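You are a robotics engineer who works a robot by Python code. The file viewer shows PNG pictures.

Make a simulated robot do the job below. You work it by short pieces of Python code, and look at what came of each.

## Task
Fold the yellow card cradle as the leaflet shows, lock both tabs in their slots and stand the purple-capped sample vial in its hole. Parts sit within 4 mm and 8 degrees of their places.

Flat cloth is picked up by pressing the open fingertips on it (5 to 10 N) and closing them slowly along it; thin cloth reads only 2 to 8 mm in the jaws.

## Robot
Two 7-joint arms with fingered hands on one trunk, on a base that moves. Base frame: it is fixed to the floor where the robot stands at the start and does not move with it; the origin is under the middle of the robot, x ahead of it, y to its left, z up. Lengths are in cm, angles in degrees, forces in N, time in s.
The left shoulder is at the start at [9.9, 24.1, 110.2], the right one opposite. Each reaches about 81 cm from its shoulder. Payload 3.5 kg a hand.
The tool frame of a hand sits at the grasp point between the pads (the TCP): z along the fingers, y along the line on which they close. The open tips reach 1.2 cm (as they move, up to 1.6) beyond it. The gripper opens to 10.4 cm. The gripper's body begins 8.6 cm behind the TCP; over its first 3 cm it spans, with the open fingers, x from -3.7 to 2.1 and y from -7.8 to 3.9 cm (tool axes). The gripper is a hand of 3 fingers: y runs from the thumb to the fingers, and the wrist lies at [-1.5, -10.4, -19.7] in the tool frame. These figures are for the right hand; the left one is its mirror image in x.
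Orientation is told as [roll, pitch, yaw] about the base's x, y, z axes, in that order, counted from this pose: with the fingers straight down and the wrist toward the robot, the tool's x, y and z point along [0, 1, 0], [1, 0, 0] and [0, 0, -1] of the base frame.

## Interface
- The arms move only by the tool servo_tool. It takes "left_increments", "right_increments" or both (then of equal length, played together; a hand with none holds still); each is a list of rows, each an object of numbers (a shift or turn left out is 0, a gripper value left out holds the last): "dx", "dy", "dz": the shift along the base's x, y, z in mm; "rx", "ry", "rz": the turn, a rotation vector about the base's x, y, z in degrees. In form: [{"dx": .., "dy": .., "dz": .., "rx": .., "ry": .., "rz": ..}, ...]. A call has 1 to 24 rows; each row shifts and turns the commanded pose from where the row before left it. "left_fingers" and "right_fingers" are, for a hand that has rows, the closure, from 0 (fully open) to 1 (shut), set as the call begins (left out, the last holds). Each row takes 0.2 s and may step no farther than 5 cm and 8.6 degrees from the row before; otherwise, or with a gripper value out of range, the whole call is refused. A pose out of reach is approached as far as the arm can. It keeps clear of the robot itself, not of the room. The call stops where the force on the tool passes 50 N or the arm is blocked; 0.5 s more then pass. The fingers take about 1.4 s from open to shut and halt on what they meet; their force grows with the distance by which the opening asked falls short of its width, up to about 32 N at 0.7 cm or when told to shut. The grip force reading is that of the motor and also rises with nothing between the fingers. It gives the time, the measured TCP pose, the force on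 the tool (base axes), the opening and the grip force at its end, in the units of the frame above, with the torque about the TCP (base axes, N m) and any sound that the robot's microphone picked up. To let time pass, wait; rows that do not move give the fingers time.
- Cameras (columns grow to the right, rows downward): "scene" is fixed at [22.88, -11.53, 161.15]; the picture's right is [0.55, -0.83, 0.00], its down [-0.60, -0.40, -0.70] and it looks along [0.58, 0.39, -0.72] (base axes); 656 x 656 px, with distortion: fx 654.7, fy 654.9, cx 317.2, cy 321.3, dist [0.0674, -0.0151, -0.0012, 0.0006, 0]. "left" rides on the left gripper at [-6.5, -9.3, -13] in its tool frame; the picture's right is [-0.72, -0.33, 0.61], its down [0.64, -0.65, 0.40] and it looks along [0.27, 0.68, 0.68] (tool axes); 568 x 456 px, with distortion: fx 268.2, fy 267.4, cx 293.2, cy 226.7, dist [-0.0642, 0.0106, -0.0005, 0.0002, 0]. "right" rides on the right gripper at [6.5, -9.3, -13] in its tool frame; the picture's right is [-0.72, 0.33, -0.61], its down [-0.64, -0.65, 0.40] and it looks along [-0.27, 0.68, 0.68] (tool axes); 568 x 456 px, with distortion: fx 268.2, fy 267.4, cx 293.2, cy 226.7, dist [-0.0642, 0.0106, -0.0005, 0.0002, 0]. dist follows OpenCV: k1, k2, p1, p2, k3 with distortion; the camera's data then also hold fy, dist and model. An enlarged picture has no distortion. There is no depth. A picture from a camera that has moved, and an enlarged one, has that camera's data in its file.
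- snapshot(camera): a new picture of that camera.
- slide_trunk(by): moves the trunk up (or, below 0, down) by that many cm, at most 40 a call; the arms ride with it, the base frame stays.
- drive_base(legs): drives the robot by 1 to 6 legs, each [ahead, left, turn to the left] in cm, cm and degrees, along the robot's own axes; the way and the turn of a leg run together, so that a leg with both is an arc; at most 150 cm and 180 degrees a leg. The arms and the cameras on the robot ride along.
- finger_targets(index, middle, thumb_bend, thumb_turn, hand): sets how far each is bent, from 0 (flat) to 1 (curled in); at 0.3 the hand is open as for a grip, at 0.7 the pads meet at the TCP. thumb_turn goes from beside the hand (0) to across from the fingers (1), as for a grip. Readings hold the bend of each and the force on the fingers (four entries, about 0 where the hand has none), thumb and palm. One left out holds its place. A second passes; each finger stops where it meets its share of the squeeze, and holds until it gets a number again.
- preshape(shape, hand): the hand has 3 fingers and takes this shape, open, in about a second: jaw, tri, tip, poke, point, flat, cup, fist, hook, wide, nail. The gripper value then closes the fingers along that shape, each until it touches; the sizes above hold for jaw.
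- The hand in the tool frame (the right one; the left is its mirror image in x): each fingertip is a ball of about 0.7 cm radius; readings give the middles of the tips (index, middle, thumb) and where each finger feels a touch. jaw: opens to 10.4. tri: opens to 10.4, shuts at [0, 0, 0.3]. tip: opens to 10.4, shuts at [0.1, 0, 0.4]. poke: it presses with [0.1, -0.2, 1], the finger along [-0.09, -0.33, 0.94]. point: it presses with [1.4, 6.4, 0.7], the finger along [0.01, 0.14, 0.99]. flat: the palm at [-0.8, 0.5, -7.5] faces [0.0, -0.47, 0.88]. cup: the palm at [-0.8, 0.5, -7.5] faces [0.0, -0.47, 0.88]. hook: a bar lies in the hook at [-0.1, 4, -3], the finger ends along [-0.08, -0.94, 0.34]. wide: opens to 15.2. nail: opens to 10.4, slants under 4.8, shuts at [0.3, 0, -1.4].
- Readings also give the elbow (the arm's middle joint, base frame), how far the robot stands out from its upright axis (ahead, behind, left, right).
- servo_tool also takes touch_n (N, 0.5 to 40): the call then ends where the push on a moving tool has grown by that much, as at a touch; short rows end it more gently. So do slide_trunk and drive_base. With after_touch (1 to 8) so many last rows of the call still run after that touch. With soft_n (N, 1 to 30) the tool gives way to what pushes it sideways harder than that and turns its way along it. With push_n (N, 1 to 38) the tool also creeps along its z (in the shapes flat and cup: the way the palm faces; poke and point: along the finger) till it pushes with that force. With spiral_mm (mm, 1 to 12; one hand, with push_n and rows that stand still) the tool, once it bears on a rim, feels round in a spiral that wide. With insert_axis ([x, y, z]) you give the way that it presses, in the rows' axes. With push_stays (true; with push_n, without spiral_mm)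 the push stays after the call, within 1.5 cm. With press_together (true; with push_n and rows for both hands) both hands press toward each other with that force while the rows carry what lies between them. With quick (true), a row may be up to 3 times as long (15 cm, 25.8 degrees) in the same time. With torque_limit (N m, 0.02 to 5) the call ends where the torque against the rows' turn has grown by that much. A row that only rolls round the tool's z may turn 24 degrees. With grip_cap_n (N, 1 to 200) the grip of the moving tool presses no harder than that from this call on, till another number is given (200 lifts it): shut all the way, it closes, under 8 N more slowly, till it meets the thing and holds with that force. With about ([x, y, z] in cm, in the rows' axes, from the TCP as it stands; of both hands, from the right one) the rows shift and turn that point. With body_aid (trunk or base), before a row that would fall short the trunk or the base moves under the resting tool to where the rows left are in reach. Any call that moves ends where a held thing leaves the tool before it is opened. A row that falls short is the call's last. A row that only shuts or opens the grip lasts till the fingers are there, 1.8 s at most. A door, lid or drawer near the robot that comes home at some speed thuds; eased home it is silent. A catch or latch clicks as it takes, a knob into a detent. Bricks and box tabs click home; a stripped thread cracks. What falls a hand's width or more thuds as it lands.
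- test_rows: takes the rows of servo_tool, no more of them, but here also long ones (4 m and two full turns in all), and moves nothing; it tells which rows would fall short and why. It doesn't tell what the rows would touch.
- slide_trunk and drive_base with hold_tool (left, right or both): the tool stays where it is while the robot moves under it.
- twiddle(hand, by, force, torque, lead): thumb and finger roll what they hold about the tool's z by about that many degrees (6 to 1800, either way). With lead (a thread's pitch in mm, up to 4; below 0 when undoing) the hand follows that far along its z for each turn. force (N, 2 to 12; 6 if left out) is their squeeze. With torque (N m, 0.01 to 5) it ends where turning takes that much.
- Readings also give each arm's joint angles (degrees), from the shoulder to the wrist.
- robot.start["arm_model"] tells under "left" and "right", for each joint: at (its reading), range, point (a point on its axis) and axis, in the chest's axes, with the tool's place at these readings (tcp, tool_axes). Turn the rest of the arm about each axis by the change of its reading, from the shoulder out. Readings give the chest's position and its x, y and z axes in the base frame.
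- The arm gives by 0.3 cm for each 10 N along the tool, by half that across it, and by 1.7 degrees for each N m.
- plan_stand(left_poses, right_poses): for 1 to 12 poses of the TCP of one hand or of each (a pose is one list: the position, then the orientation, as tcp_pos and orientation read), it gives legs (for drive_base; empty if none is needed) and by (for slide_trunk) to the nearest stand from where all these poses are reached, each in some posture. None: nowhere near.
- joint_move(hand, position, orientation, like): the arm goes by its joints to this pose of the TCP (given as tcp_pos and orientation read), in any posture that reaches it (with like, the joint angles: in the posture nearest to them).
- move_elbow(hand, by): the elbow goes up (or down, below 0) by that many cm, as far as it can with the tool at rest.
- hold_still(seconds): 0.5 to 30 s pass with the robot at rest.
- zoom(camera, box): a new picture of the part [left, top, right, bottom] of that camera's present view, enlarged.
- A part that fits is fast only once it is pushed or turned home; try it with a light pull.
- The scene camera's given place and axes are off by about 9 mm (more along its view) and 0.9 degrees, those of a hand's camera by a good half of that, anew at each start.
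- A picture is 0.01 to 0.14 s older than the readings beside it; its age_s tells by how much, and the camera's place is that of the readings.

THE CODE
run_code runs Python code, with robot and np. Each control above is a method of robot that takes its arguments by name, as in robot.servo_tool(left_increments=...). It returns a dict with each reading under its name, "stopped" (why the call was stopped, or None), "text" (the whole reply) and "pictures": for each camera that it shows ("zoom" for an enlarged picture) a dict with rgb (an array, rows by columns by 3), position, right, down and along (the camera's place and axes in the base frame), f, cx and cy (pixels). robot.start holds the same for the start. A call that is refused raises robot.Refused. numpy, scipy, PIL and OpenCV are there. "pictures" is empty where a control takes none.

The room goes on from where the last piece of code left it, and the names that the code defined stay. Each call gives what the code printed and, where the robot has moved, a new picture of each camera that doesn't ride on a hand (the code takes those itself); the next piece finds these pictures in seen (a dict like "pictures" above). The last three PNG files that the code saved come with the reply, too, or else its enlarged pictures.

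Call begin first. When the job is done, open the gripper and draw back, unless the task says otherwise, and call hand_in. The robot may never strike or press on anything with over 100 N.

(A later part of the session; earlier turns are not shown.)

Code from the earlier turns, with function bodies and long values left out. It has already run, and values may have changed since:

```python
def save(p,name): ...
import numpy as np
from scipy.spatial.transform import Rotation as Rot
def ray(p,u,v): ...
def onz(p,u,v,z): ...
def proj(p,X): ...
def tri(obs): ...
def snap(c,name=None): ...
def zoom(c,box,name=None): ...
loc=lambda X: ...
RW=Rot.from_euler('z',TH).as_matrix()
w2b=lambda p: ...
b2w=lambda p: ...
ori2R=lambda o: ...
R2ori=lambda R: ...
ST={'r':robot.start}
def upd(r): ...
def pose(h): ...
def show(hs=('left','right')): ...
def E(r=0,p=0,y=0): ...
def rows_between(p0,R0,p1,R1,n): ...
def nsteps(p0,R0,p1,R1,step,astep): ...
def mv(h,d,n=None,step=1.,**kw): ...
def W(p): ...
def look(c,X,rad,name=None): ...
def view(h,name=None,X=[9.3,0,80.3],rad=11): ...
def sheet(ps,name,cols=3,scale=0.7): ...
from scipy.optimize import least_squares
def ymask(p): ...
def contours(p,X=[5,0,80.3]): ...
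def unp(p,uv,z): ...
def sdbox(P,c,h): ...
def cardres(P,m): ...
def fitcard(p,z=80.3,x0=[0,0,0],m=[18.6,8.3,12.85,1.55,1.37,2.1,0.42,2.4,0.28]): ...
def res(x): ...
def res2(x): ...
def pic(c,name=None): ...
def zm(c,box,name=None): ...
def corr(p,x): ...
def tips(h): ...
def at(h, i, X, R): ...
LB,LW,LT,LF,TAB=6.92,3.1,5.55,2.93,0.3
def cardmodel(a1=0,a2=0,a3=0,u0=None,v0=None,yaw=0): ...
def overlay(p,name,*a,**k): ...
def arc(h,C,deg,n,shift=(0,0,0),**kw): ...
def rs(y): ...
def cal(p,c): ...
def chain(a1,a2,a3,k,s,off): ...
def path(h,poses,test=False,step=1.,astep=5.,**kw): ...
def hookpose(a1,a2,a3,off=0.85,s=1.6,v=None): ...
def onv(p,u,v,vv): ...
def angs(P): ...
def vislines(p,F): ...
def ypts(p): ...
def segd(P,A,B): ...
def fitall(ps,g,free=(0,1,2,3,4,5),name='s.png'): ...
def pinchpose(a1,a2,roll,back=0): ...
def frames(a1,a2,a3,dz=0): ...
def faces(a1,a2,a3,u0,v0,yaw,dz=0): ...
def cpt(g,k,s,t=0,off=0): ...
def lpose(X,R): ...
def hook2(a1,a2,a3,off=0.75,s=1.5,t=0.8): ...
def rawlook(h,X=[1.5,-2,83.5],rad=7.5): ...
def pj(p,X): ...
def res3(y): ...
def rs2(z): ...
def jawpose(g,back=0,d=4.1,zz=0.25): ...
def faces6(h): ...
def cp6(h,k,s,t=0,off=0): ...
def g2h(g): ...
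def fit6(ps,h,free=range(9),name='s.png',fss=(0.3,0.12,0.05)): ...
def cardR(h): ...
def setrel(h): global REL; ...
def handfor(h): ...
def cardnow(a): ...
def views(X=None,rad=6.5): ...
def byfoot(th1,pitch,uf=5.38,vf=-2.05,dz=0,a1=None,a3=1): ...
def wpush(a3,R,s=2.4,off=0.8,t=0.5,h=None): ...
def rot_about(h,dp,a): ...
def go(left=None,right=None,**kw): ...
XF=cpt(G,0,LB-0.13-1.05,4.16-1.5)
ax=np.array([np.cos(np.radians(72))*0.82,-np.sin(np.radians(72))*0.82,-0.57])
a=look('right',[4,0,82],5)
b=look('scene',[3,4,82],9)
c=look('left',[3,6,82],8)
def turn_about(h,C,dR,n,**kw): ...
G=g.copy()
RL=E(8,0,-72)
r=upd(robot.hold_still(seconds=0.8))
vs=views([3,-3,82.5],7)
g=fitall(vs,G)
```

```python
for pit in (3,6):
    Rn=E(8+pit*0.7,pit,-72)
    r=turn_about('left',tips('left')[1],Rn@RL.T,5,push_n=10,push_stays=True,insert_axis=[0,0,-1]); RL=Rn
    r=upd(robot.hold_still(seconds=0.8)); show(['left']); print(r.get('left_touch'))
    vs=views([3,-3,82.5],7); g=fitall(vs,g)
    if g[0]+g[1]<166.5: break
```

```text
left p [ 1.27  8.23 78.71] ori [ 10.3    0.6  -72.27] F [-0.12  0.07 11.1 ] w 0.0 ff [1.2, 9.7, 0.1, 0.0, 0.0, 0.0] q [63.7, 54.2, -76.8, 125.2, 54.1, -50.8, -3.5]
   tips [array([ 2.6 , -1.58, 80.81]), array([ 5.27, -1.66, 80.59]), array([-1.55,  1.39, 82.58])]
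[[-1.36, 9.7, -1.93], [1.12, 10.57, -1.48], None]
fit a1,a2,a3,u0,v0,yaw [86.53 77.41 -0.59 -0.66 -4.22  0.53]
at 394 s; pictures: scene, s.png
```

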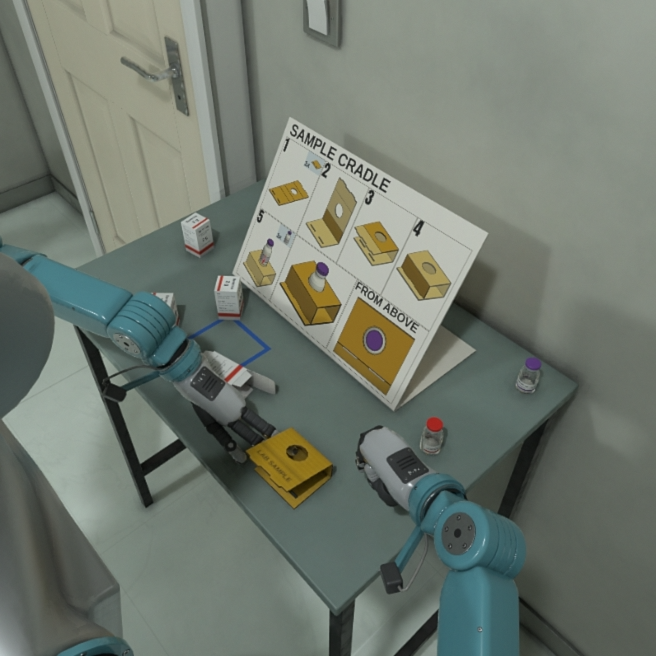

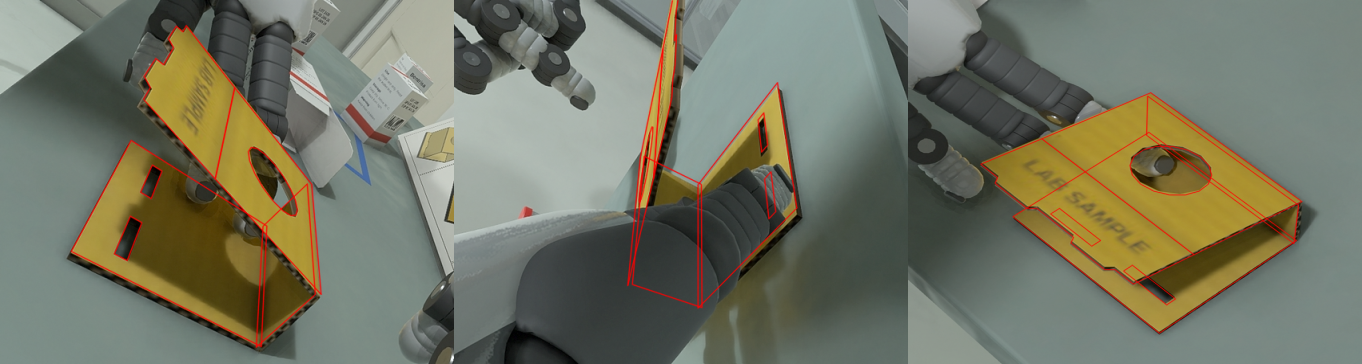

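```python
G=g.copy(); print(ST['r']['right_fingertips'])
RPR=E(-40,0,85); TPR=np.array([0.25,0.3,0.3])
def rpush(gg,a3,R=None,s=2.4,off=0.8,t=-0.3):
    R=RPR if R is None else R
    return (cpt([gg[0],gg[1],a3,*gg[3:]],3,s,t,off)-R@TPR,R)
GL=np.r_[91,77,0,G[3:]]
print(path('right',[rpush(G,0,off=4),rpush(G,0),rpush(GL,45),rpush(GL,90,s=2.1),rpush(GL,115,s=2.1)],test=True))
p0=rpush(G,0,off=4); go(right=([4,-11,91],E(-15,-15,80)),step=1.5); go(right=p0,step=1.5); go(right=rpush(G,0,off=1.2),step=0.7); show(['right'])
path('right',[rpush(G,0),rpush(GL,10),rpush(GL,22),rpush(GL,35)],step=0.2,touch_n=8); r=upd(robot.hold_still(seconds=0.8)); show(); print(r.get('left_touch'),r.get('right_touch'))
vs=views([2,-4,82.5],7); g=fitall(vs,np.r_[93,79,28,G[3:]])
```

```text
[[0.24, 0.14, 0.31], [-0.89, -0.39, -4.64], [0.6, -0.31, -4.05]]
every row is in reach
right fingertips at the last pose, as now bent (base frame): [[59.9, 19.1, 82.1], [57.5, 19.5, 86.6], [56.8, 19.8, 85.2]]
right p [-0.98 -4.88 87.04] ori [-39.9    0.    84.93] F [ 0.71 -0.33  0.9 ] w 0.0 ff [0.1, 0.0, 0.0, 0.1, 0.0, 0.0] q [50.8, 27.0, -68.2, 139.5, 16.7, -80.3, -10.9]
   tips [array([-0.95, -4.74, 86.65]), array([-3.3 , -5.06, 91.17]), array([-4.05, -4.91, 89.76])]
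left p [ 1.3   8.36 78.55] ori [ 10.2    0.2  -72.37] F [-2.35  2.28  9.3 ] w 0.01 ff [2.7, 29.0, 0.0, 0.1, 0.0, 0.0] q [63.4, 54.5, -76.7, 125.0, 54.2, -50.0, -3.9]
   tips [array([ 2.72, -1.43, 80.71]), array([ 5.27, -1.49, 80.73]), array([-1.54,  1.56, 82.47])]
right p [-1.76 -4.58 84.66] ori [-39.9   -0.2   85.13] F [ 0.44 -0.5   3.4 ] w 0.0 ff [2.8, 0.1, 0.0, 0.0, 0.0, 0.1] q [47.3, 28.1, -70.8, 138.5, 11.8, -77.0, -10.8]
   tips [array([-1.73, -4.44, 84.27]), array([-4.08, -4.79, 88.79]), array([-4.83, -4.64, 87.38])]
[[-1.25, 9.73, -1.98], [1.02, 10.59, -1.59], None] [[0.52, 0.39, 1.1], None, None]
fit a1,a2,a3,u0,v0,yaw [85.83 89.08 18.31 -0.53 -4.17 -0.07]
at 403 s; pictures: scene, s.png
```

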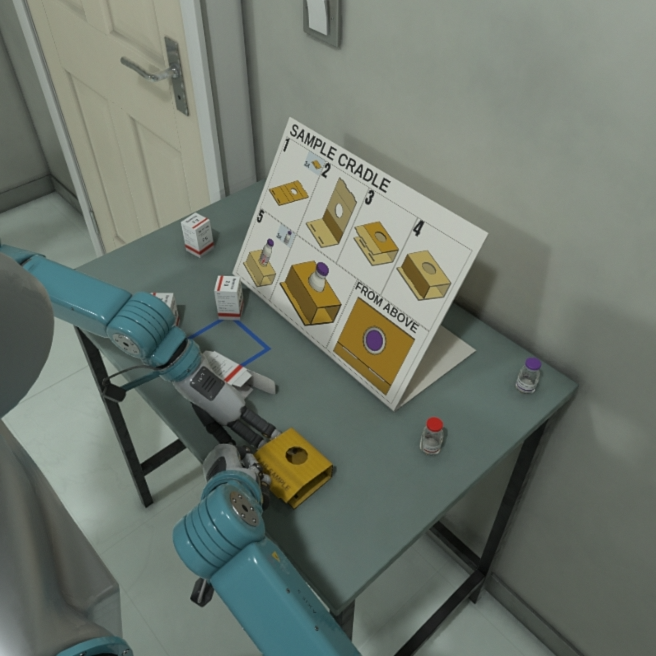

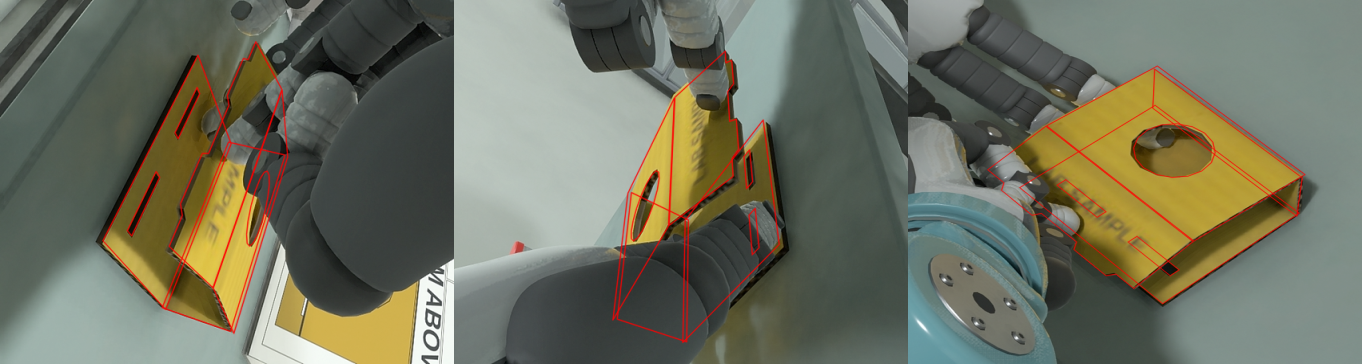

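```python
GL=np.r_[88,87,0,g[3:]]
path('right',[rpush(GL,28,s=2.45),rpush(GL,38,s=2.35),rpush(GL,48,s=2.25),rpush(GL,60,s=2.2)],step=0.2,touch_n=8); r=upd(robot.hold_still(seconds=0.8)); show(); print(r.get('left_touch'),r.get('right_touch'))
vs=views([2,-4,82],7); g=fitall(vs,np.r_[88,87,58,g[3:]])
```

```text
left p [ 1.24  8.27 78.73] ori [ 10.4    0.2  -72.17] F [-0.23  0.87 10.5 ] w 0.01 ff [2.9, 18.6, 0.0, 0.0, 0.0, 0.0] q [63.4, 54.5, -76.7, 125.1, 54.0, -50.3, -3.7]
   tips [array([ 2.66, -1.4 , 80.87]), array([ 5.19, -1.67, 80.74]), array([-1.58,  1.46, 82.63])]
right p [-0.94 -4.82 82.6 ] ori [-39.9   -0.1   85.13] F [-1.71  1.    0.3 ] w 0.0 ff [1.7, 0.0, 0.0, 0.0, 0.1, 0.1] q [45.8, 29.3, -71.6, 135.2, 10.3, -72.2, -11.4]
   tips [array([-1.11, -5.  , 82.28]), array([-3.26, -5.03, 86.73]), array([-4.02, -4.88, 85.32])]
[[-1.31, 9.62, -1.88], [1.03, 10.68, -1.54], None] [[-0.25, 0.1, 0.97], None, None]
fit a1,a2,a3,u0,v0,yaw [87.53 87.32 73.67 -0.53 -4.27  0.7 ]
at 407 s; pictures: scene, s.png
```

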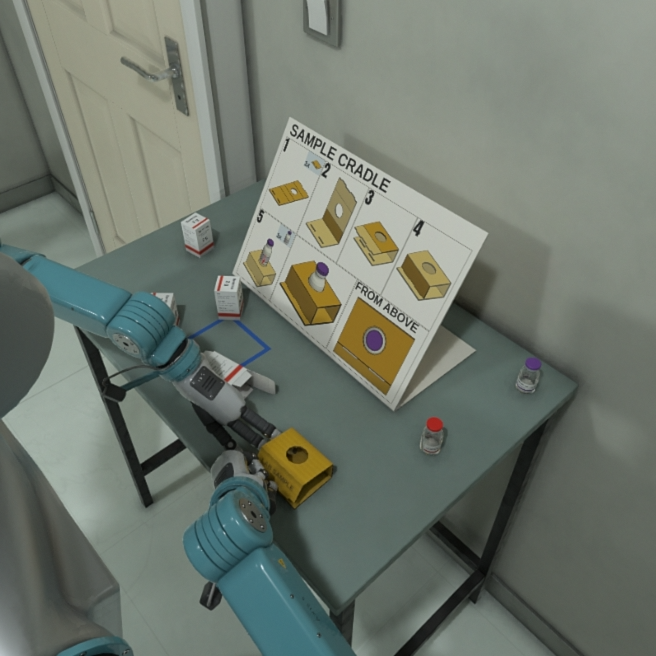

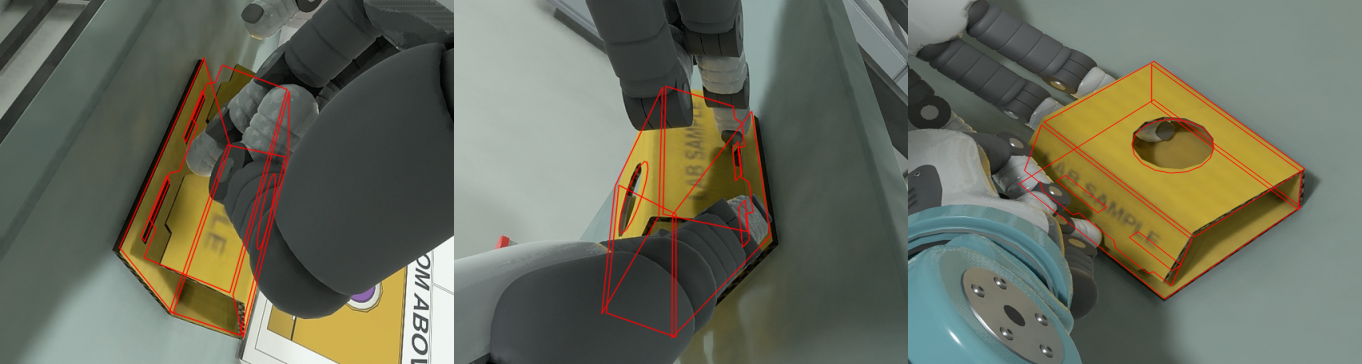

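```python
g=fitall(vs,np.r_[88,84,55,g[3:]])
a=look('right',[1.5,-7,81.5],4,'z1.png'); b=look('scene',[2,-8,81.5],4.5,'z2.png')
print(angs([onv(a,*q,g[4]-4.16) for q in [(10,10),(20,20)]]))
```

```text
fit a1,a2,a3,u0,v0,yaw [89.04 83.67 73.22 -0.46 -4.26  0.58]
(array([0.19]), array([12.97]))
at 407 s; pictures: s.png, z1.png, z2.png
```

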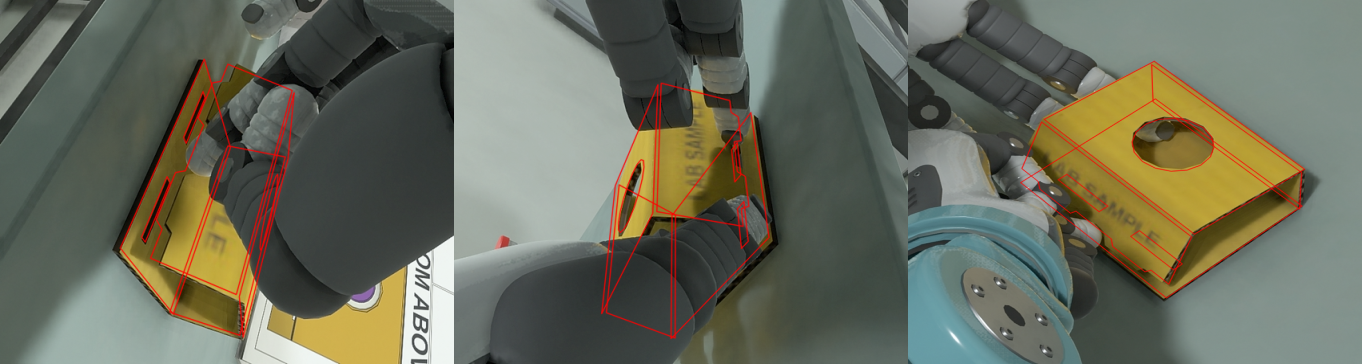

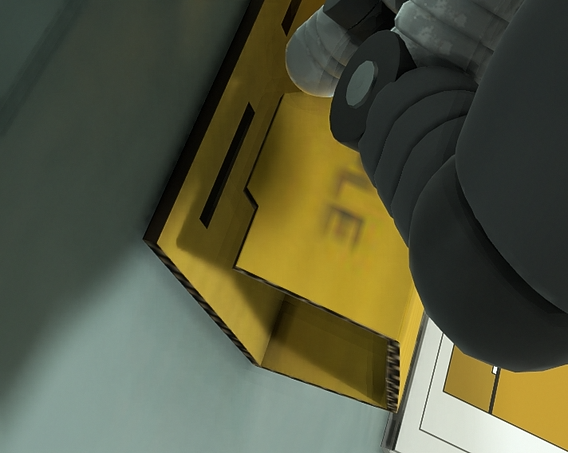

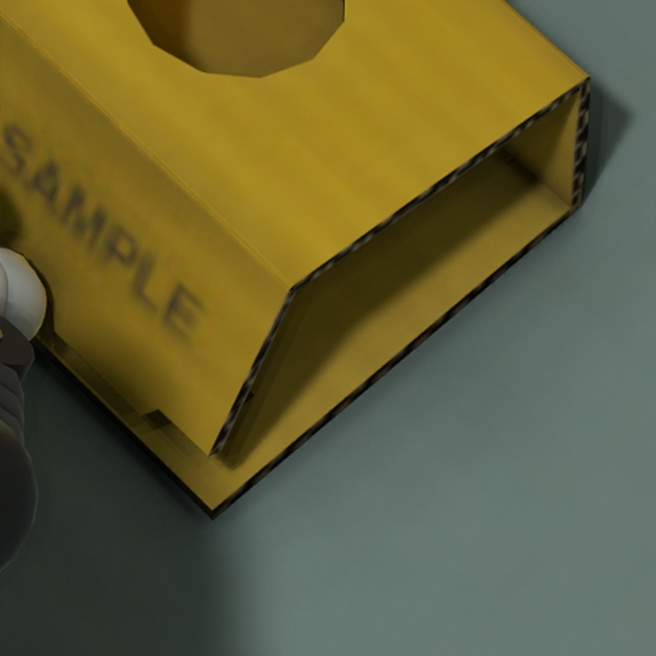

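```python
vv=g[4]-4.16+0.04
for p,Q in((a,[(157,243),(262,366),(398,410),(398,343),(234,268)]),(b,[(213,510),(571,205),(590,77),(289,290),(210,452)])):
    P=[onv(p,*q,vv) for q in Q]; print(np.array(P).T,angs(P))
```

```text
[[ 0.19  6.7   6.67  1.85  0.34]
 [79.92 80.18 83.32 84.02 81.36]] (array([6.52, 3.14, 4.88, 3.06]), array([  2.24,  90.6 , 171.65, 240.56]))
[[-0.48  6.26  6.57  1.01 -0.48]
 [80.13 80.36 83.33 84.13 81.69]] (array([6.75, 2.98, 5.62, 2.86]), array([  1.98,  84.01, 171.76, 238.61]))
at 407 s; pictures: none, as the robot has not moved
```

```python
GL=np.r_[87,85,0,g[3:]]
path('right',[rpush(GL,a,s=2.2,off=0.9) for a in (72,82,92)],step=0.2,touch_n=6); r=upd(robot.hold_still(seconds=0.6)); show(); print(r.get('left_touch'),r.get('right_touch'))
def prof(name='z2.png'): return look('scene',[2.5,-7.5,81.8],4.8,name)
b=prof('z1.png')
path('right',[rpush(GL,a,s=2.2,off=0.9) for a in (98,104)],step=0.12,touch_n=4); r=upd(robot.hold_still(seconds=0.6)); show(); print(r.get('left_touch'),r.get('right_touch'))
b=prof(); a=look('right',[1.5,-6,81.5],4.5,'z3.png')
```

```text
left p [ 1.37  8.51 78.69] ori [ 10.5    0.6  -71.97] F [ 0.86 -0.91 11.3 ] w 9.61 ff [4.1, 12.1, 0.0, 0.0, 0.1, 0.0] q [63.6, 54.3, -76.7, 125.1, 53.9, -50.8, -3.5]
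   tips [array([ 2.89, -1.08, 80.74]), array([ 5.26, -1.39, 80.72]), array([-1.43,  1.66, 82.54])]
right p [-0.15 -4.85 82.23] ori [-40.3    0.2   85.03] F [-2.56 -1.29  0.5 ] w 0.0 ff [2.8, 0.1, 0.0, 0.1, 0.0, 0.1] q [46.3, 29.3, -71.4, 133.4, 10.8, -70.7, -12.1]
   tips [array([-0.02, -4.57, 81.83]), array([-2.5 , -5.02, 86.35]), array([-3.24, -4.88, 84.93])]
[[-1.18, 9.6, -1.84], [1.06, 10.67, -1.46], None] [[-0.41, 0.67, 1.19], None, None]
left p [ 1.41  8.5  78.78] ori [ 10.4    0.7  -71.87] F [0.52 1.17 8.6 ] w 9.61 ff [1.6, 16.9, 0.0, 0.1, 0.0, 0.0] q [63.7, 54.2, -76.6, 125.1, 53.8, -51.1, -3.3]
   tips [array([ 2.88, -1.12, 81.05]), array([ 5.43, -1.39, 80.8 ]), array([-1.37,  1.64, 82.63])]
right p [ 0.52 -4.77 81.89] ori [-39.9   -0.1   85.13] F [-2.04 -2.08  0.7 ] w 0.0 ff [2.1, 0.0, 0.0, 0.1, 0.1, 0.0] q [46.5, 29.5, -70.9, 132.0, 11.8, -69.1, -12.4]
   tips [array([ 0.7 , -4.56, 81.42]), array([-1.8 , -4.97, 86.02]), array([-2.55, -4.83, 84.61])]
[[-1.34, 9.69, -2.02], [1.0, 10.59, -1.57], None] [[-0.35, 0.45, 1.02], None, None]
at 413 s; pictures: scene, z1.png, z2.png, z3.png
```

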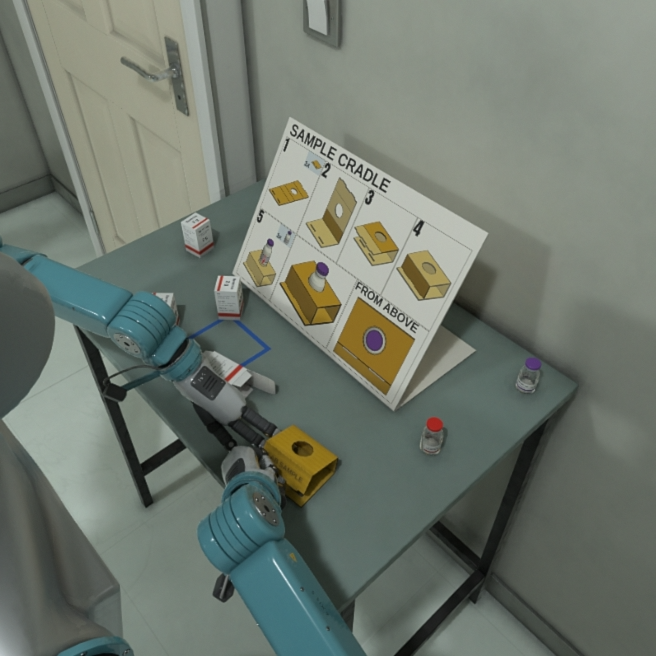

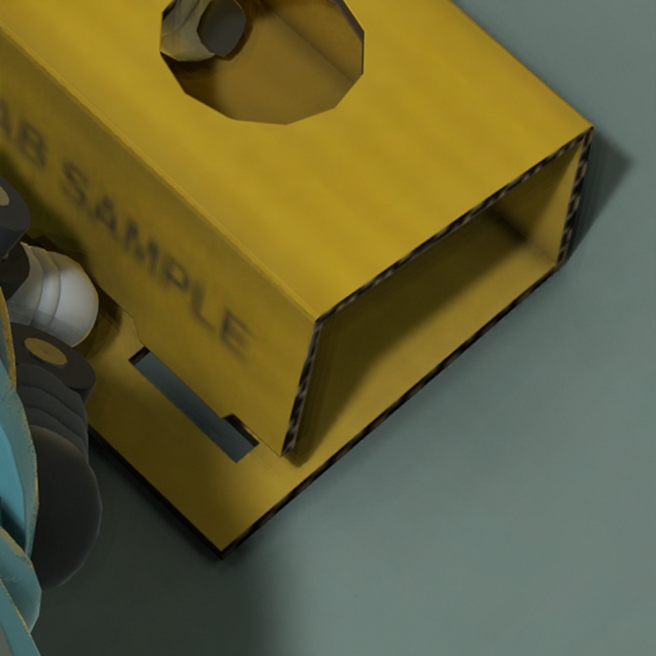

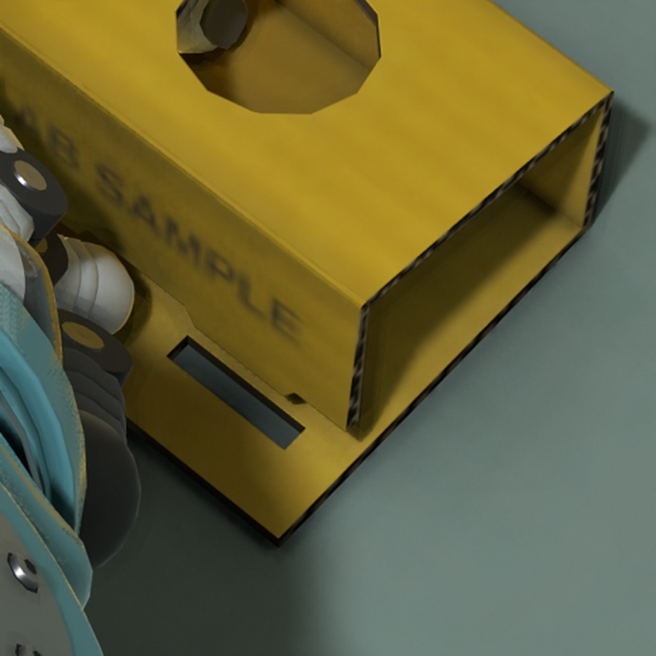

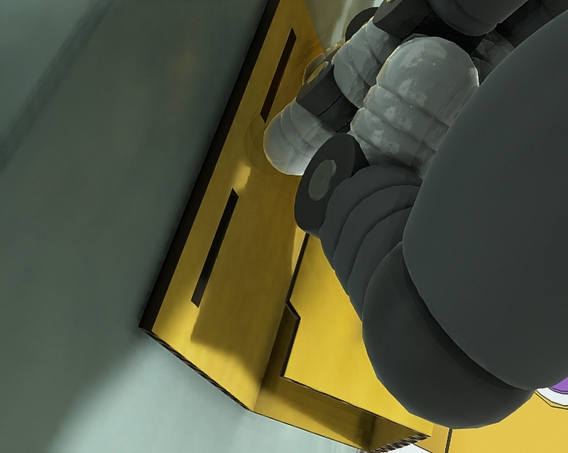

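```python
def fitpts(obs,g0,free=range(6)):
    g0=np.array(g0,float); free=list(free)
    def f(y):
        gg=g0.copy(); gg[free]=y
        return np.concatenate([pj(p,cpt(gg,*m)[None])[0]-np.array(uv) for p,m,uv in obs])
    s=least_squares(f,g0[free]); g0[free]=s.x; print('pts fit',g0,'px',np.abs(s.fun).max().round(1)); return g0
FR,C1,C2,C3,EN=(0,0,-4.16,-0.13),(0,LB-0.13,-4.16,-0.13),(2,-0.1,-4.16,0.13),(2,LT+0.1,-4.16,0.13),(3,LF,-4.16,0.13)
S1,S2,S3,S4=(0,1.14,-3.29,-0.13),(0,1.58,-3.29,-0.13),(0,1.14,-0.9,-0.13),(0,1.58,-0.9,-0.13)
g=fitpts([(b,FR,(281,538)),(b,C1,(584,225)),(b,C2,(612,91)),(b,C3,(362,306)),(b,EN,(346,429)),(b,S1,(287,448)),(b,S2,(305,429)),(b,S3,(166,355)),(b,S4,(186,336))],[78,92,100,0,-4.5,9])
vs=views([2.5,-4,82],7); g2=fitall(vs,g); print(cpt(g,3,LF+TAB),cpt(g,0,1.36))
```

```text
pts fit [82.62 86.5  95.97 -0.12 -4.7   6.23] px 3.6
fit a1,a2,a3,u0,v0,yaw [78.69 79.9  93.38 -0.15 -4.73  6.  ]
[ 1.46 -4.53 80.95] [ 1.23 -4.55 80.05]
at 413 s; pictures: s.png
```

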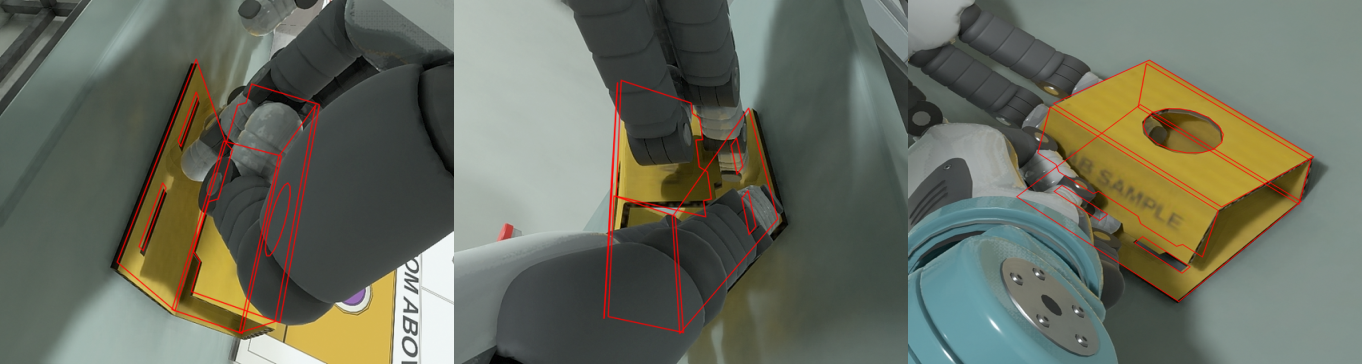

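```python
r=mv('right',[0.55,0.15,0],n=6,touch_n=4); r=upd(robot.hold_still(seconds=0.8)); show(); print(r.get('left_touch'),r.get('right_touch'))
b=prof()
```

```text
left p [ 1.37  8.47 78.88] ori [ 10.5    0.9  -71.97] F [ 1.07 -0.55  9.2 ] w 9.61 ff [1.0, 8.2, 0.0, 0.0, 0.0, 0.0] q [63.8, 54.1, -76.6, 125.2, 53.9, -51.5, -3.2]
   tips [array([ 2.75, -1.19, 80.91]), array([ 5.39, -1.48, 80.77]), array([-1.43,  1.6 , 82.71])]
right p [ 1.04 -4.6  81.88] ori [-40.    -0.3   85.03] F [-0.66  0.14  0.2 ] w 0.0 ff [0.7, 0.0, 0.0, 0.0, 0.0, 0.1] q [47.0, 29.2, -70.6, 131.0, 12.5, -68.5, -12.7]
   tips [array([ 1.03, -4.59, 81.54]), array([-1.28, -4.81, 86.  ]), array([-2.03, -4.65, 84.6 ])]
[[-1.31, 9.65, -1.87], [0.9, 10.62, -1.49], None] [[-0.24, 0.75, -1.36], None, None]
at 416 s; pictures: scene, z2.png
```

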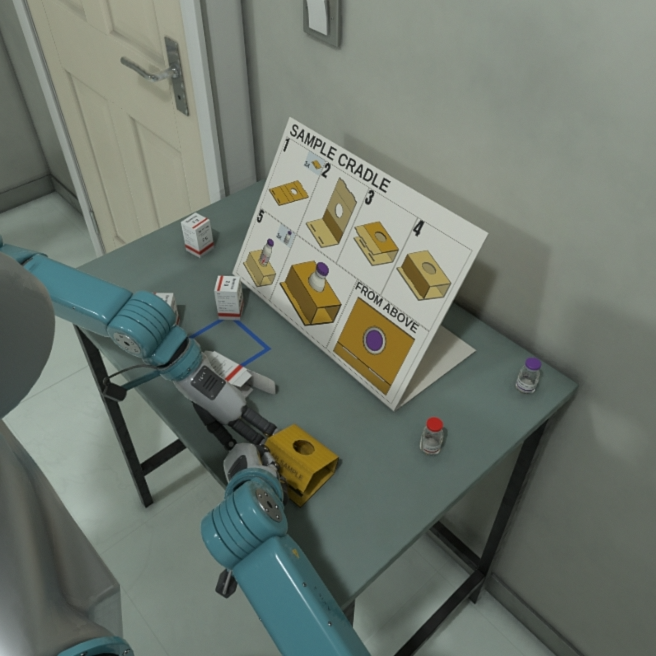

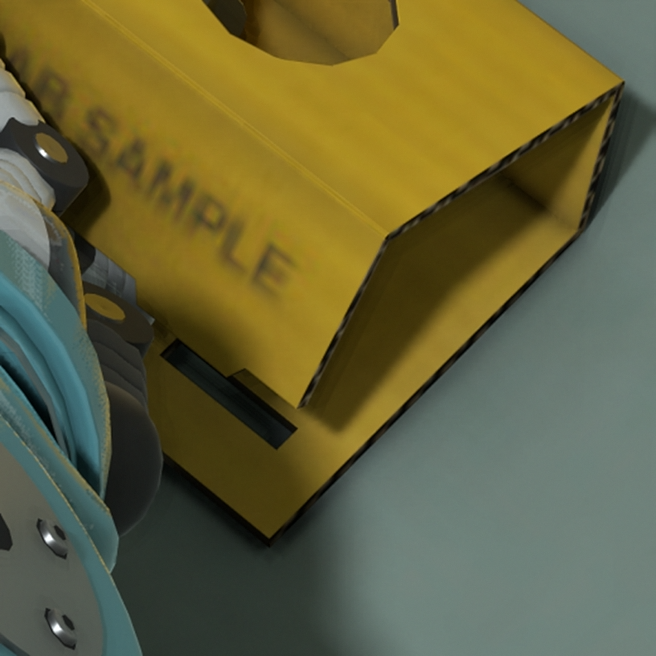

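```python
mv('right',[-1.6,0,0],n=8); mv('right',[-1.0,-1.5,0.7],n=4); r=upd(robot.hold_still(seconds=0.6)); show()
go(right=([4,-15,87],E(-10,-25,75)),step=1.2)
b=look('scene',[2.5,-5,82],6.5,'z1.png'); a=look('right',[3,-6,82],5,'z2.png')
```

```text
left p [ 1.31  8.28 78.92] ori [ 10.4    0.9  -71.97] F [ 1.25 -0.81 10.3 ] w 0.01 ff [3.3, 7.5, 0.0, 0.0, 0.0, 0.0] q [63.8, 54.2, -76.5, 125.3, 54.0, -51.3, -3.2]
   tips [array([ 2.87, -1.25, 80.82]), array([ 5.3 , -1.53, 80.77]), array([-1.48,  1.41, 82.75])]
right p [-1.45 -6.2  82.53] ori [-40.    -0.    85.03] F [-0.74 -0.71 -1.2 ] w 0.0 ff [0.0, 0.0, 0.0, 0.1, 0.0, 0.1] q [44.9, 32.2, -70.9, 137.3, 10.7, -71.4, -11.6]
   tips [array([-1.44, -6.18, 82.15]), array([-3.78, -6.39, 86.66]), array([-4.53, -6.24, 85.25])]
at 422 s; pictures: scene, z1.png, z2.png
```

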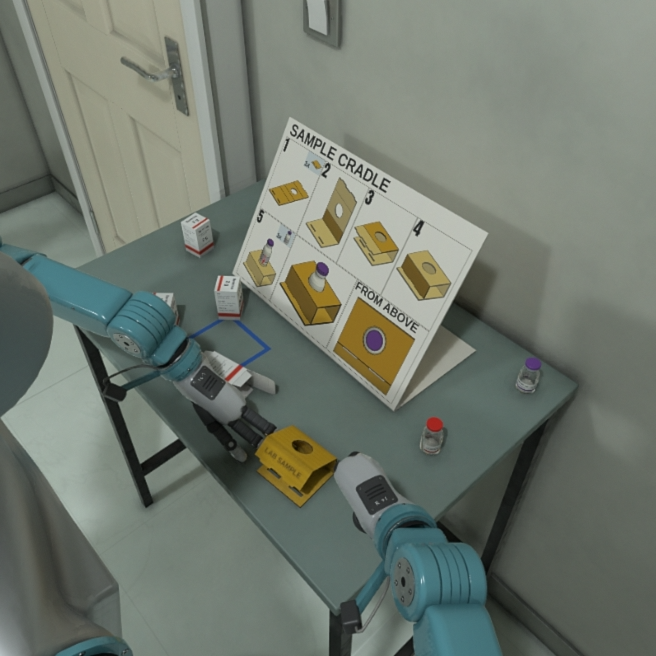

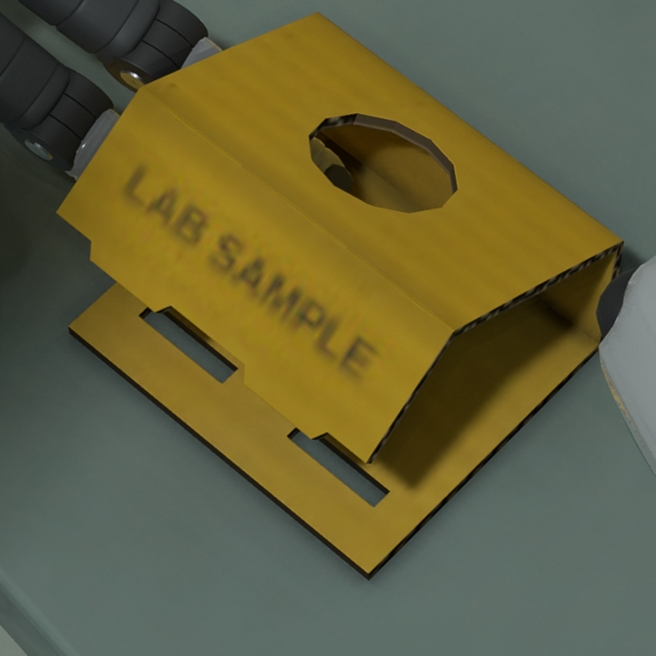

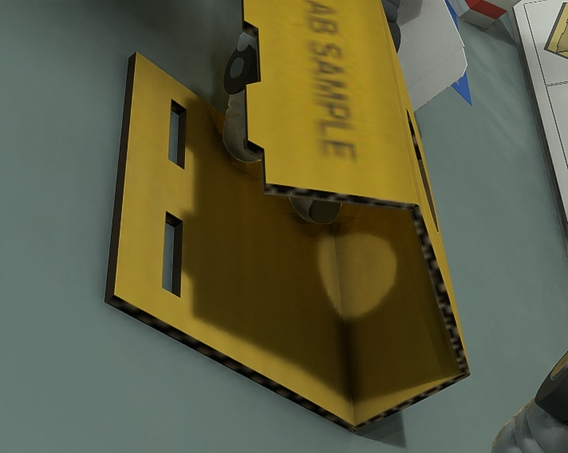

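```python
FL,ENL,C2L,C3L=(0,0,4.16,-0.13),(3,LF,4.16,0.13),(2,-0.1,4.16,0.13),(2,LT+0.1,4.16,0.13)
oa=[(a,FR,(114,294)),(a,FL,(135,52)),(a,C1,(353,421)),(a,C2,(470,375)),(a,C3,(418,204)),(a,EN,(266,184)),(a,S1,(162,286)),(a,S2,(180,297))]
ob=[(b,FR,(368,573)),(b,FL,(68,326)),(b,C2,(624,241)),(b,C3,(453,333)),(b,EN,(368,460)),(b,ENL,(56,211)),(b,C2L,(319,12)),(b,C3L,(140,86)),(b,S1,(375,507)),(b,S2,(390,491))]
fitpts(oa,g); fitpts(ob,g); g=fitpts(oa+ob,g)
```

```text
pts fit [78.62 74.1  60.59 -0.16 -4.79  5.67] px 4.0
pts fit [81.65 69.33 64.86 -0.2  -4.6   5.28] px 4.5
pts fit [80.48 71.41 63.71 -0.17 -4.65  5.54] px 9.8
at 422 s; pictures: none, as the robot has not moved
```

```python
G=g.copy(); RPR=E(-40,-14,88)
def rp(a1,a2,a3,s,off=0.85,t=1.3,gg=None):
    gg=G if gg is None else gg
    return (cpt([a1,a2,a3,*gg[3:]],3,s,t,off)-RPR@TPR,RPR)
SQ=[(80,72,63,2.1),(82,77,66,2.1),(83,81,73,2.05),(83,85,85,1.95),(81,87,97,1.85)]
PP=[rp(*s) for s in SQ]
print([q[0] for q in PP]); print(path('right',[rp(80,72,63,2.1,off=3)]+PP,test=True))
go(right=([-1,-10,88],E(-30,-18,85)),step=1.5); go(right=rp(80,72,63,2.1,off=3),step=1.2); go(right=rp(80,72,63,2.1,off=1.2),step=0.6)
path('right',PP,step=0.2,touch_n=7); r=upd(robot.hold_still(seconds=0.6)); show(); print(r.get('left_touch'),r.get('right_touch'))
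b=look('scene',[2.5,-6,82],5.5,'z1.png'); a=look('right',[2,-5,81.5],4.5,'z2.png')
```

```text
[array([ 0.04, -3.71, 85.51]), array([-0.22, -3.74, 84.53]), array([-0.18, -3.73, 83.71]), array([ 0.18, -3.7 , 82.97]), array([ 0.66, -3.65, 82.8 ])]
every row is in reach
right fingertips at the last pose, as now bent (base frame): [[60.3, 20.4, 82.3], [57.7, 19.6, 86.7], [57.1, 20.2, 85.3]]
left p [ 1.33  8.52 78.82] ori [ 10.4    0.9  -71.97] F [ 0.01  1.55 10.  ] w 0.0 ff [2.7, 13.2, 0.0, 0.0, 0.1, 0.0] q [63.7, 54.2, -76.6, 125.0, 54.0, -51.1, -3.4]
   tips [array([ 2.79, -1.12, 80.91]), array([ 5.37, -1.34, 80.82]), array([-1.46,  1.65, 82.65])]
right p [ 0.51 -3.78 82.82] ori [-40.1  -14.    87.63] F [-2.4  -0.32  1.3 ] w 0.0 ff [2.4, 0.0, 0.1, 0.0, 0.0, 0.1] q [40.1, 35.3, -66.3, 131.7, 11.5, -49.3, -11.0]
   tips [array([ 0.59, -3.65, 82.53]), array([-1.85, -5.06, 86.73]), array([-2.59, -4.61, 85.38])]
[[-1.29, 9.63, -1.88], [1.02, 10.6, -1.48], None] [[-0.22, 0.29, 0.95], None, None]
at 432 s; pictures: scene, z1.png, z2.png
```

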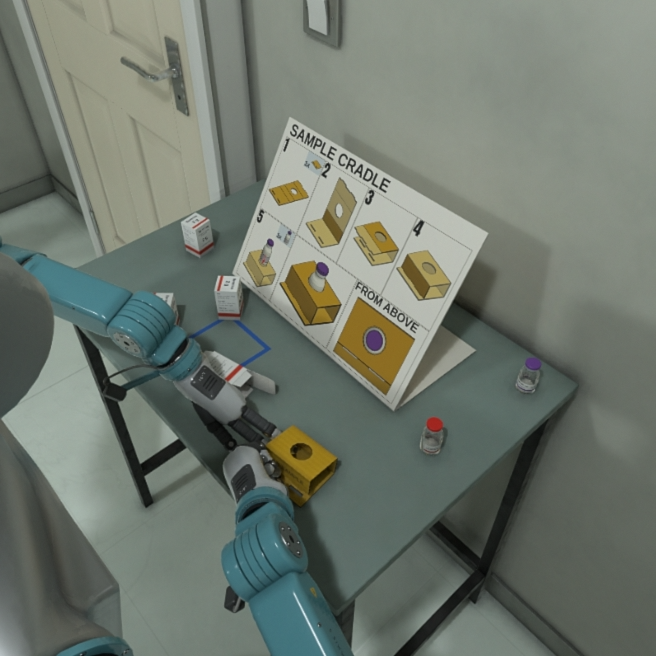

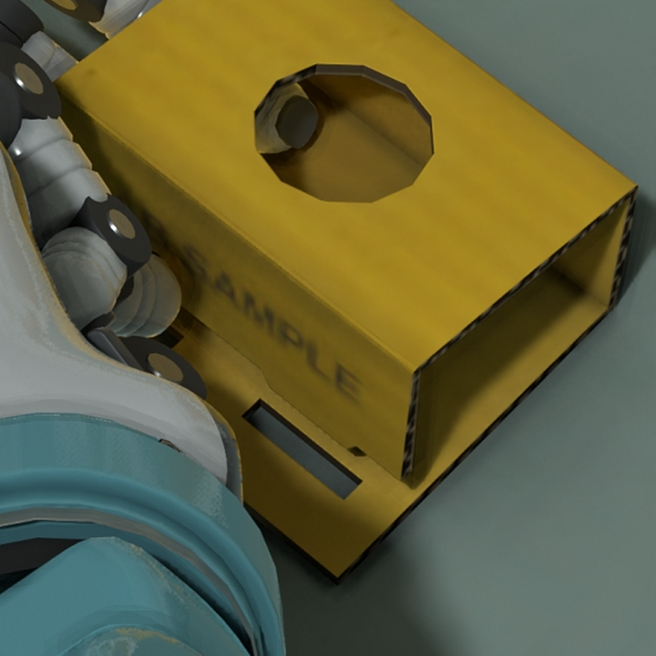

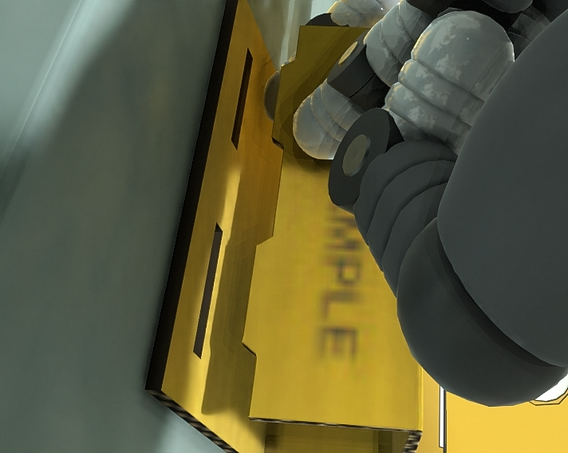

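```python
g=fitpts([(b,FR,(339,578)),(b,C1,(611,303)),(b,C2,(638,186)),(b,C3,(414,371)),(b,EN,(402,479)),(b,S1,(345,500)),(b,S2,(362,483)),(b,S3,(242,417)),(b,S4,(260,399))],[82,86,96,0,-4.6,5.5]); print(cpt(g,3,LF+TAB),cpt(g,2,LT))
r=mv('right',[0.55,0.05,-0.1],n=6,touch_n=4); r=upd(robot.hold_still(seconds=0.6)); show(); print(r.get('left_touch'),r.get('right_touch'))
b=look('scene',[2.5,-6,82],5.5,'z1.png'); a=look('right',[2,-5,81.5],4.5,'z2.png')
```

```text
pts fit [81.36 87.53 96.63 -0.17 -4.63  5.55] px 5.7
[ 1.51 -4.46 80.96] [ 1.76 -4.44 84.18]
left p [ 1.53  8.59 78.76] ori [ 10.4    0.8  -71.57] F [2.22 1.41 9.4 ] w 9.6 ff [8.6, 8.7, 0.0, 0.0, 0.1, 0.0] q [63.6, 54.1, -76.5, 125.0, 53.6, -51.1, -3.0]
   tips [array([ 3.12, -0.95, 80.82]), array([ 5.64, -1.25, 80.78]), array([-1.21,  1.7 , 82.6 ])]
right p [ 1.16 -3.76 82.66] ori [-40.   -14.1   87.83] F [-5.97 -2.49  2.1 ] w 0.0 ff [5.3, 0.0, 0.0, 0.0, 0.0, 0.0] q [40.9, 35.2, -66.2, 130.7, 12.4, -48.6, -11.2]
   tips [array([ 1.23, -3.64, 82.44]), array([-1.19, -5.06, 86.57]), array([-1.94, -4.61, 85.22])]
[[-1.79, 8.58, -4.07], [1.02, 10.72, -1.47], None] [[-0.27, 0.19, 0.99], None, None]
at 434 s; pictures: scene, z1.png, z2.png
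```

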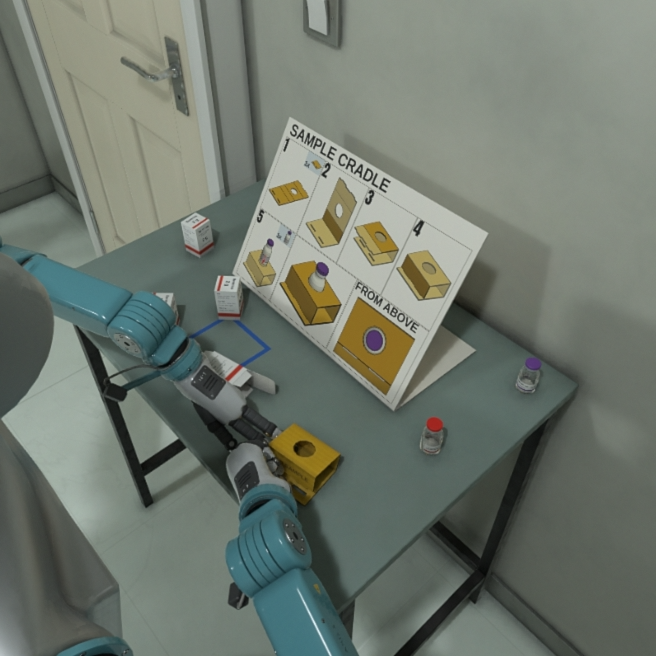

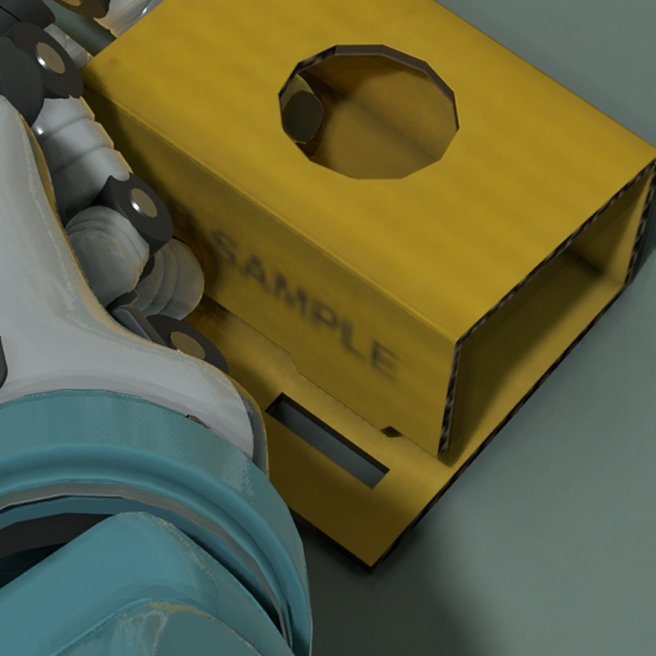

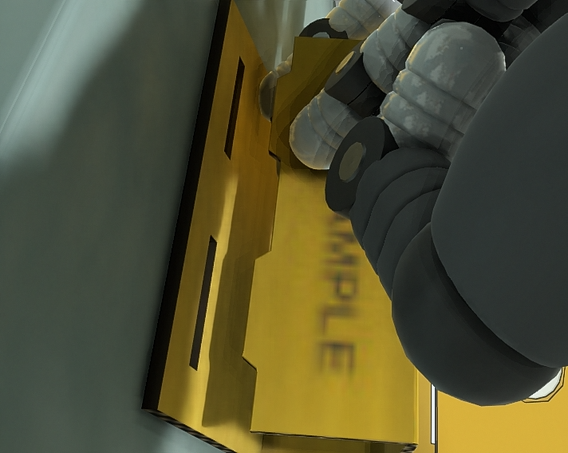

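```python
r=mv('right',[-0.9,-0.08,0.05],n=6); show(['right'])
Rn=E(2,-8,-72)
r=turn_about('left',tips('left')[1],Rn@RL.T,12,push_n=10,push_stays=True,insert_axis=[0,0,-1]); RL=Rn
r=upd(robot.hold_still(seconds=0.6)); show(); print(r.get('left_touch'),r.get('right_touch'))
b=look('scene',[2.5,-6,82],5.5,'z1.png'); a=look('right',[2,-5,81.5],4.5,'z2.png')
```

```text
right p [ 0.42 -3.89 82.72] ori [-40.   -14.    87.73] F [-1.26 -0.33  0.9 ] w 0.0 ff [0.4, 0.0, 0.0, 0.1, 0.0, 0.0] q [39.7, 35.6, -66.3, 132.0, 11.1, -49.2, -10.9]
   tips [array([ 0.51, -3.78, 82.45]), array([-1.94, -5.18, 86.63]), array([-2.68, -4.73, 85.28])]
left p [ 1.28  8.02 76.88] ori [  2.1   -9.6  -71.57] F [1.59 3.41 8.6 ] w 0.01 ff [0.6, 7.9, 0.0, 0.0, 0.1, 0.1] q [59.4, 57.3, -76.6, 117.6, 71.4, -34.6, -18.4]
   tips [array([ 2.94, -0.96, 80.88]), array([ 5.29, -1.31, 80.68]), array([-1.15,  2.18, 82.32])]
right p [ 0.38 -3.89 82.67] ori [-40.   -14.    87.73] F [-0.86 -1.05  0.  ] w 0.0 ff [1.0, 0.1, 0.0, 0.1, 0.0, 0.0] q [39.6, 35.6, -66.3, 132.0, 11.0, -49.2, -10.9]
   tips [array([ 0.46, -3.5 , 82.38]), array([-1.98, -5.18, 86.58]), array([-2.72, -4.73, 85.23])]
[[-1.2, 9.48, -1.87], [1.01, 10.52, -1.55], None] [[-0.37, 0.59, 1.05], None, None]
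at 439 s; pictures: scene, z1.png, z2.png
```

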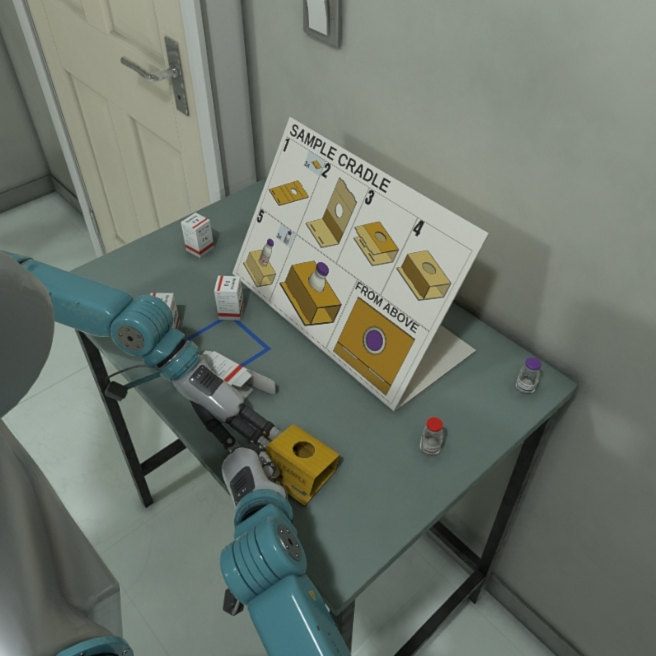

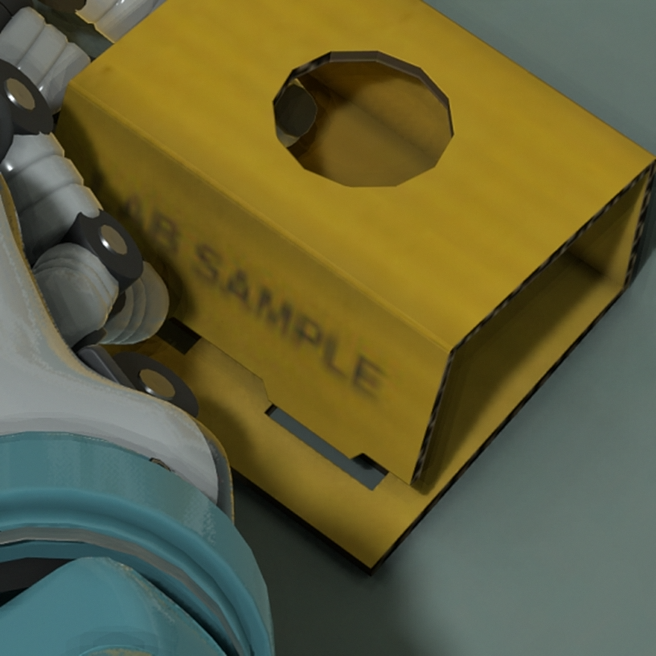

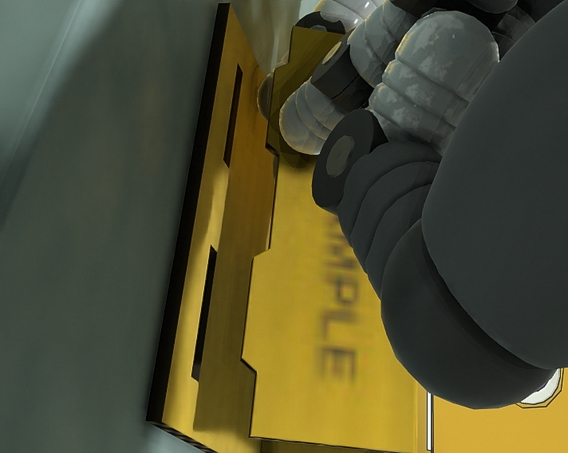

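```python
T1,T2,T3,T4=(3,LF,-3.2,0.13),(3,LF+TAB,-2.98,0.13),(3,LF+TAB,-1.2,0.13),(3,LF,-1.0,0.13)
ob=[(b,FR,(372,568)),(b,C1,(624,282)),(b,C2,(657,158)),(b,C3,(449,350)),(b,EN,(411,484)),(b,S1,(375,491)),(b,S2,(391,474)),(b,S3,(264,411)),(b,T1,(362,453)),(b,T2,(352,458)),(b,T3,(270,399)),(b,T4,(264,380))]
oa=[(a,FR,(164,424)),(a,FL,(229,3)),(a,S1,(191,377)),(a,S3,(210,244)),(a,EN,(249,437)),(a,T1,(254,370)),(a,T2,(241,359)),(a,T3,(253,258)),(a,T4,(267,249))]
def tabrel(g):
    d=Rot.from_euler('z',-g[5],degrees=True).apply(cpt(g,3,LF+TAB)-cpt(g,0,1.36,0,-0.13)); return d[[0,2]]
g=fitpts(ob,[80,88,85,0.2,-4.6,7]); print(tabrel(g))
# joint fit with a free shift for the hand camera
def fitjoint(ob,oa,g0):
    def f(y):
        return np.concatenate([pj(p,cpt(y[:6],*m)[None])[0]-np.array(uv) for p,m,uv in ob]+[pj(p,cpt(y[:6],*m)[None]+y[6:])[0]-np.array(uv) for p,m,uv in oa]+[y[6:]*5])
    s=least_squares(f,np.r_[g0,0,0,0]); print('joint',s.x,'px',np.abs(s.fun).max().round(1),'tab-slot du,dz',tabrel(s.x)); return s.x[:6]
g=fitjoint(ob,oa,g)
```

```text
pts fit [78.52 89.99 82.31  0.13 -4.9   8.69] px 5.5
[-0.32  0.96]
joint [78.17 90.92 82.03  0.13 -4.89  8.67  0.14 -0.19 -0.02] px 5.0 tab-slot du,dz [-0.3  0.9]
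at 439 s; pictures: none, as the robot has not moved
```

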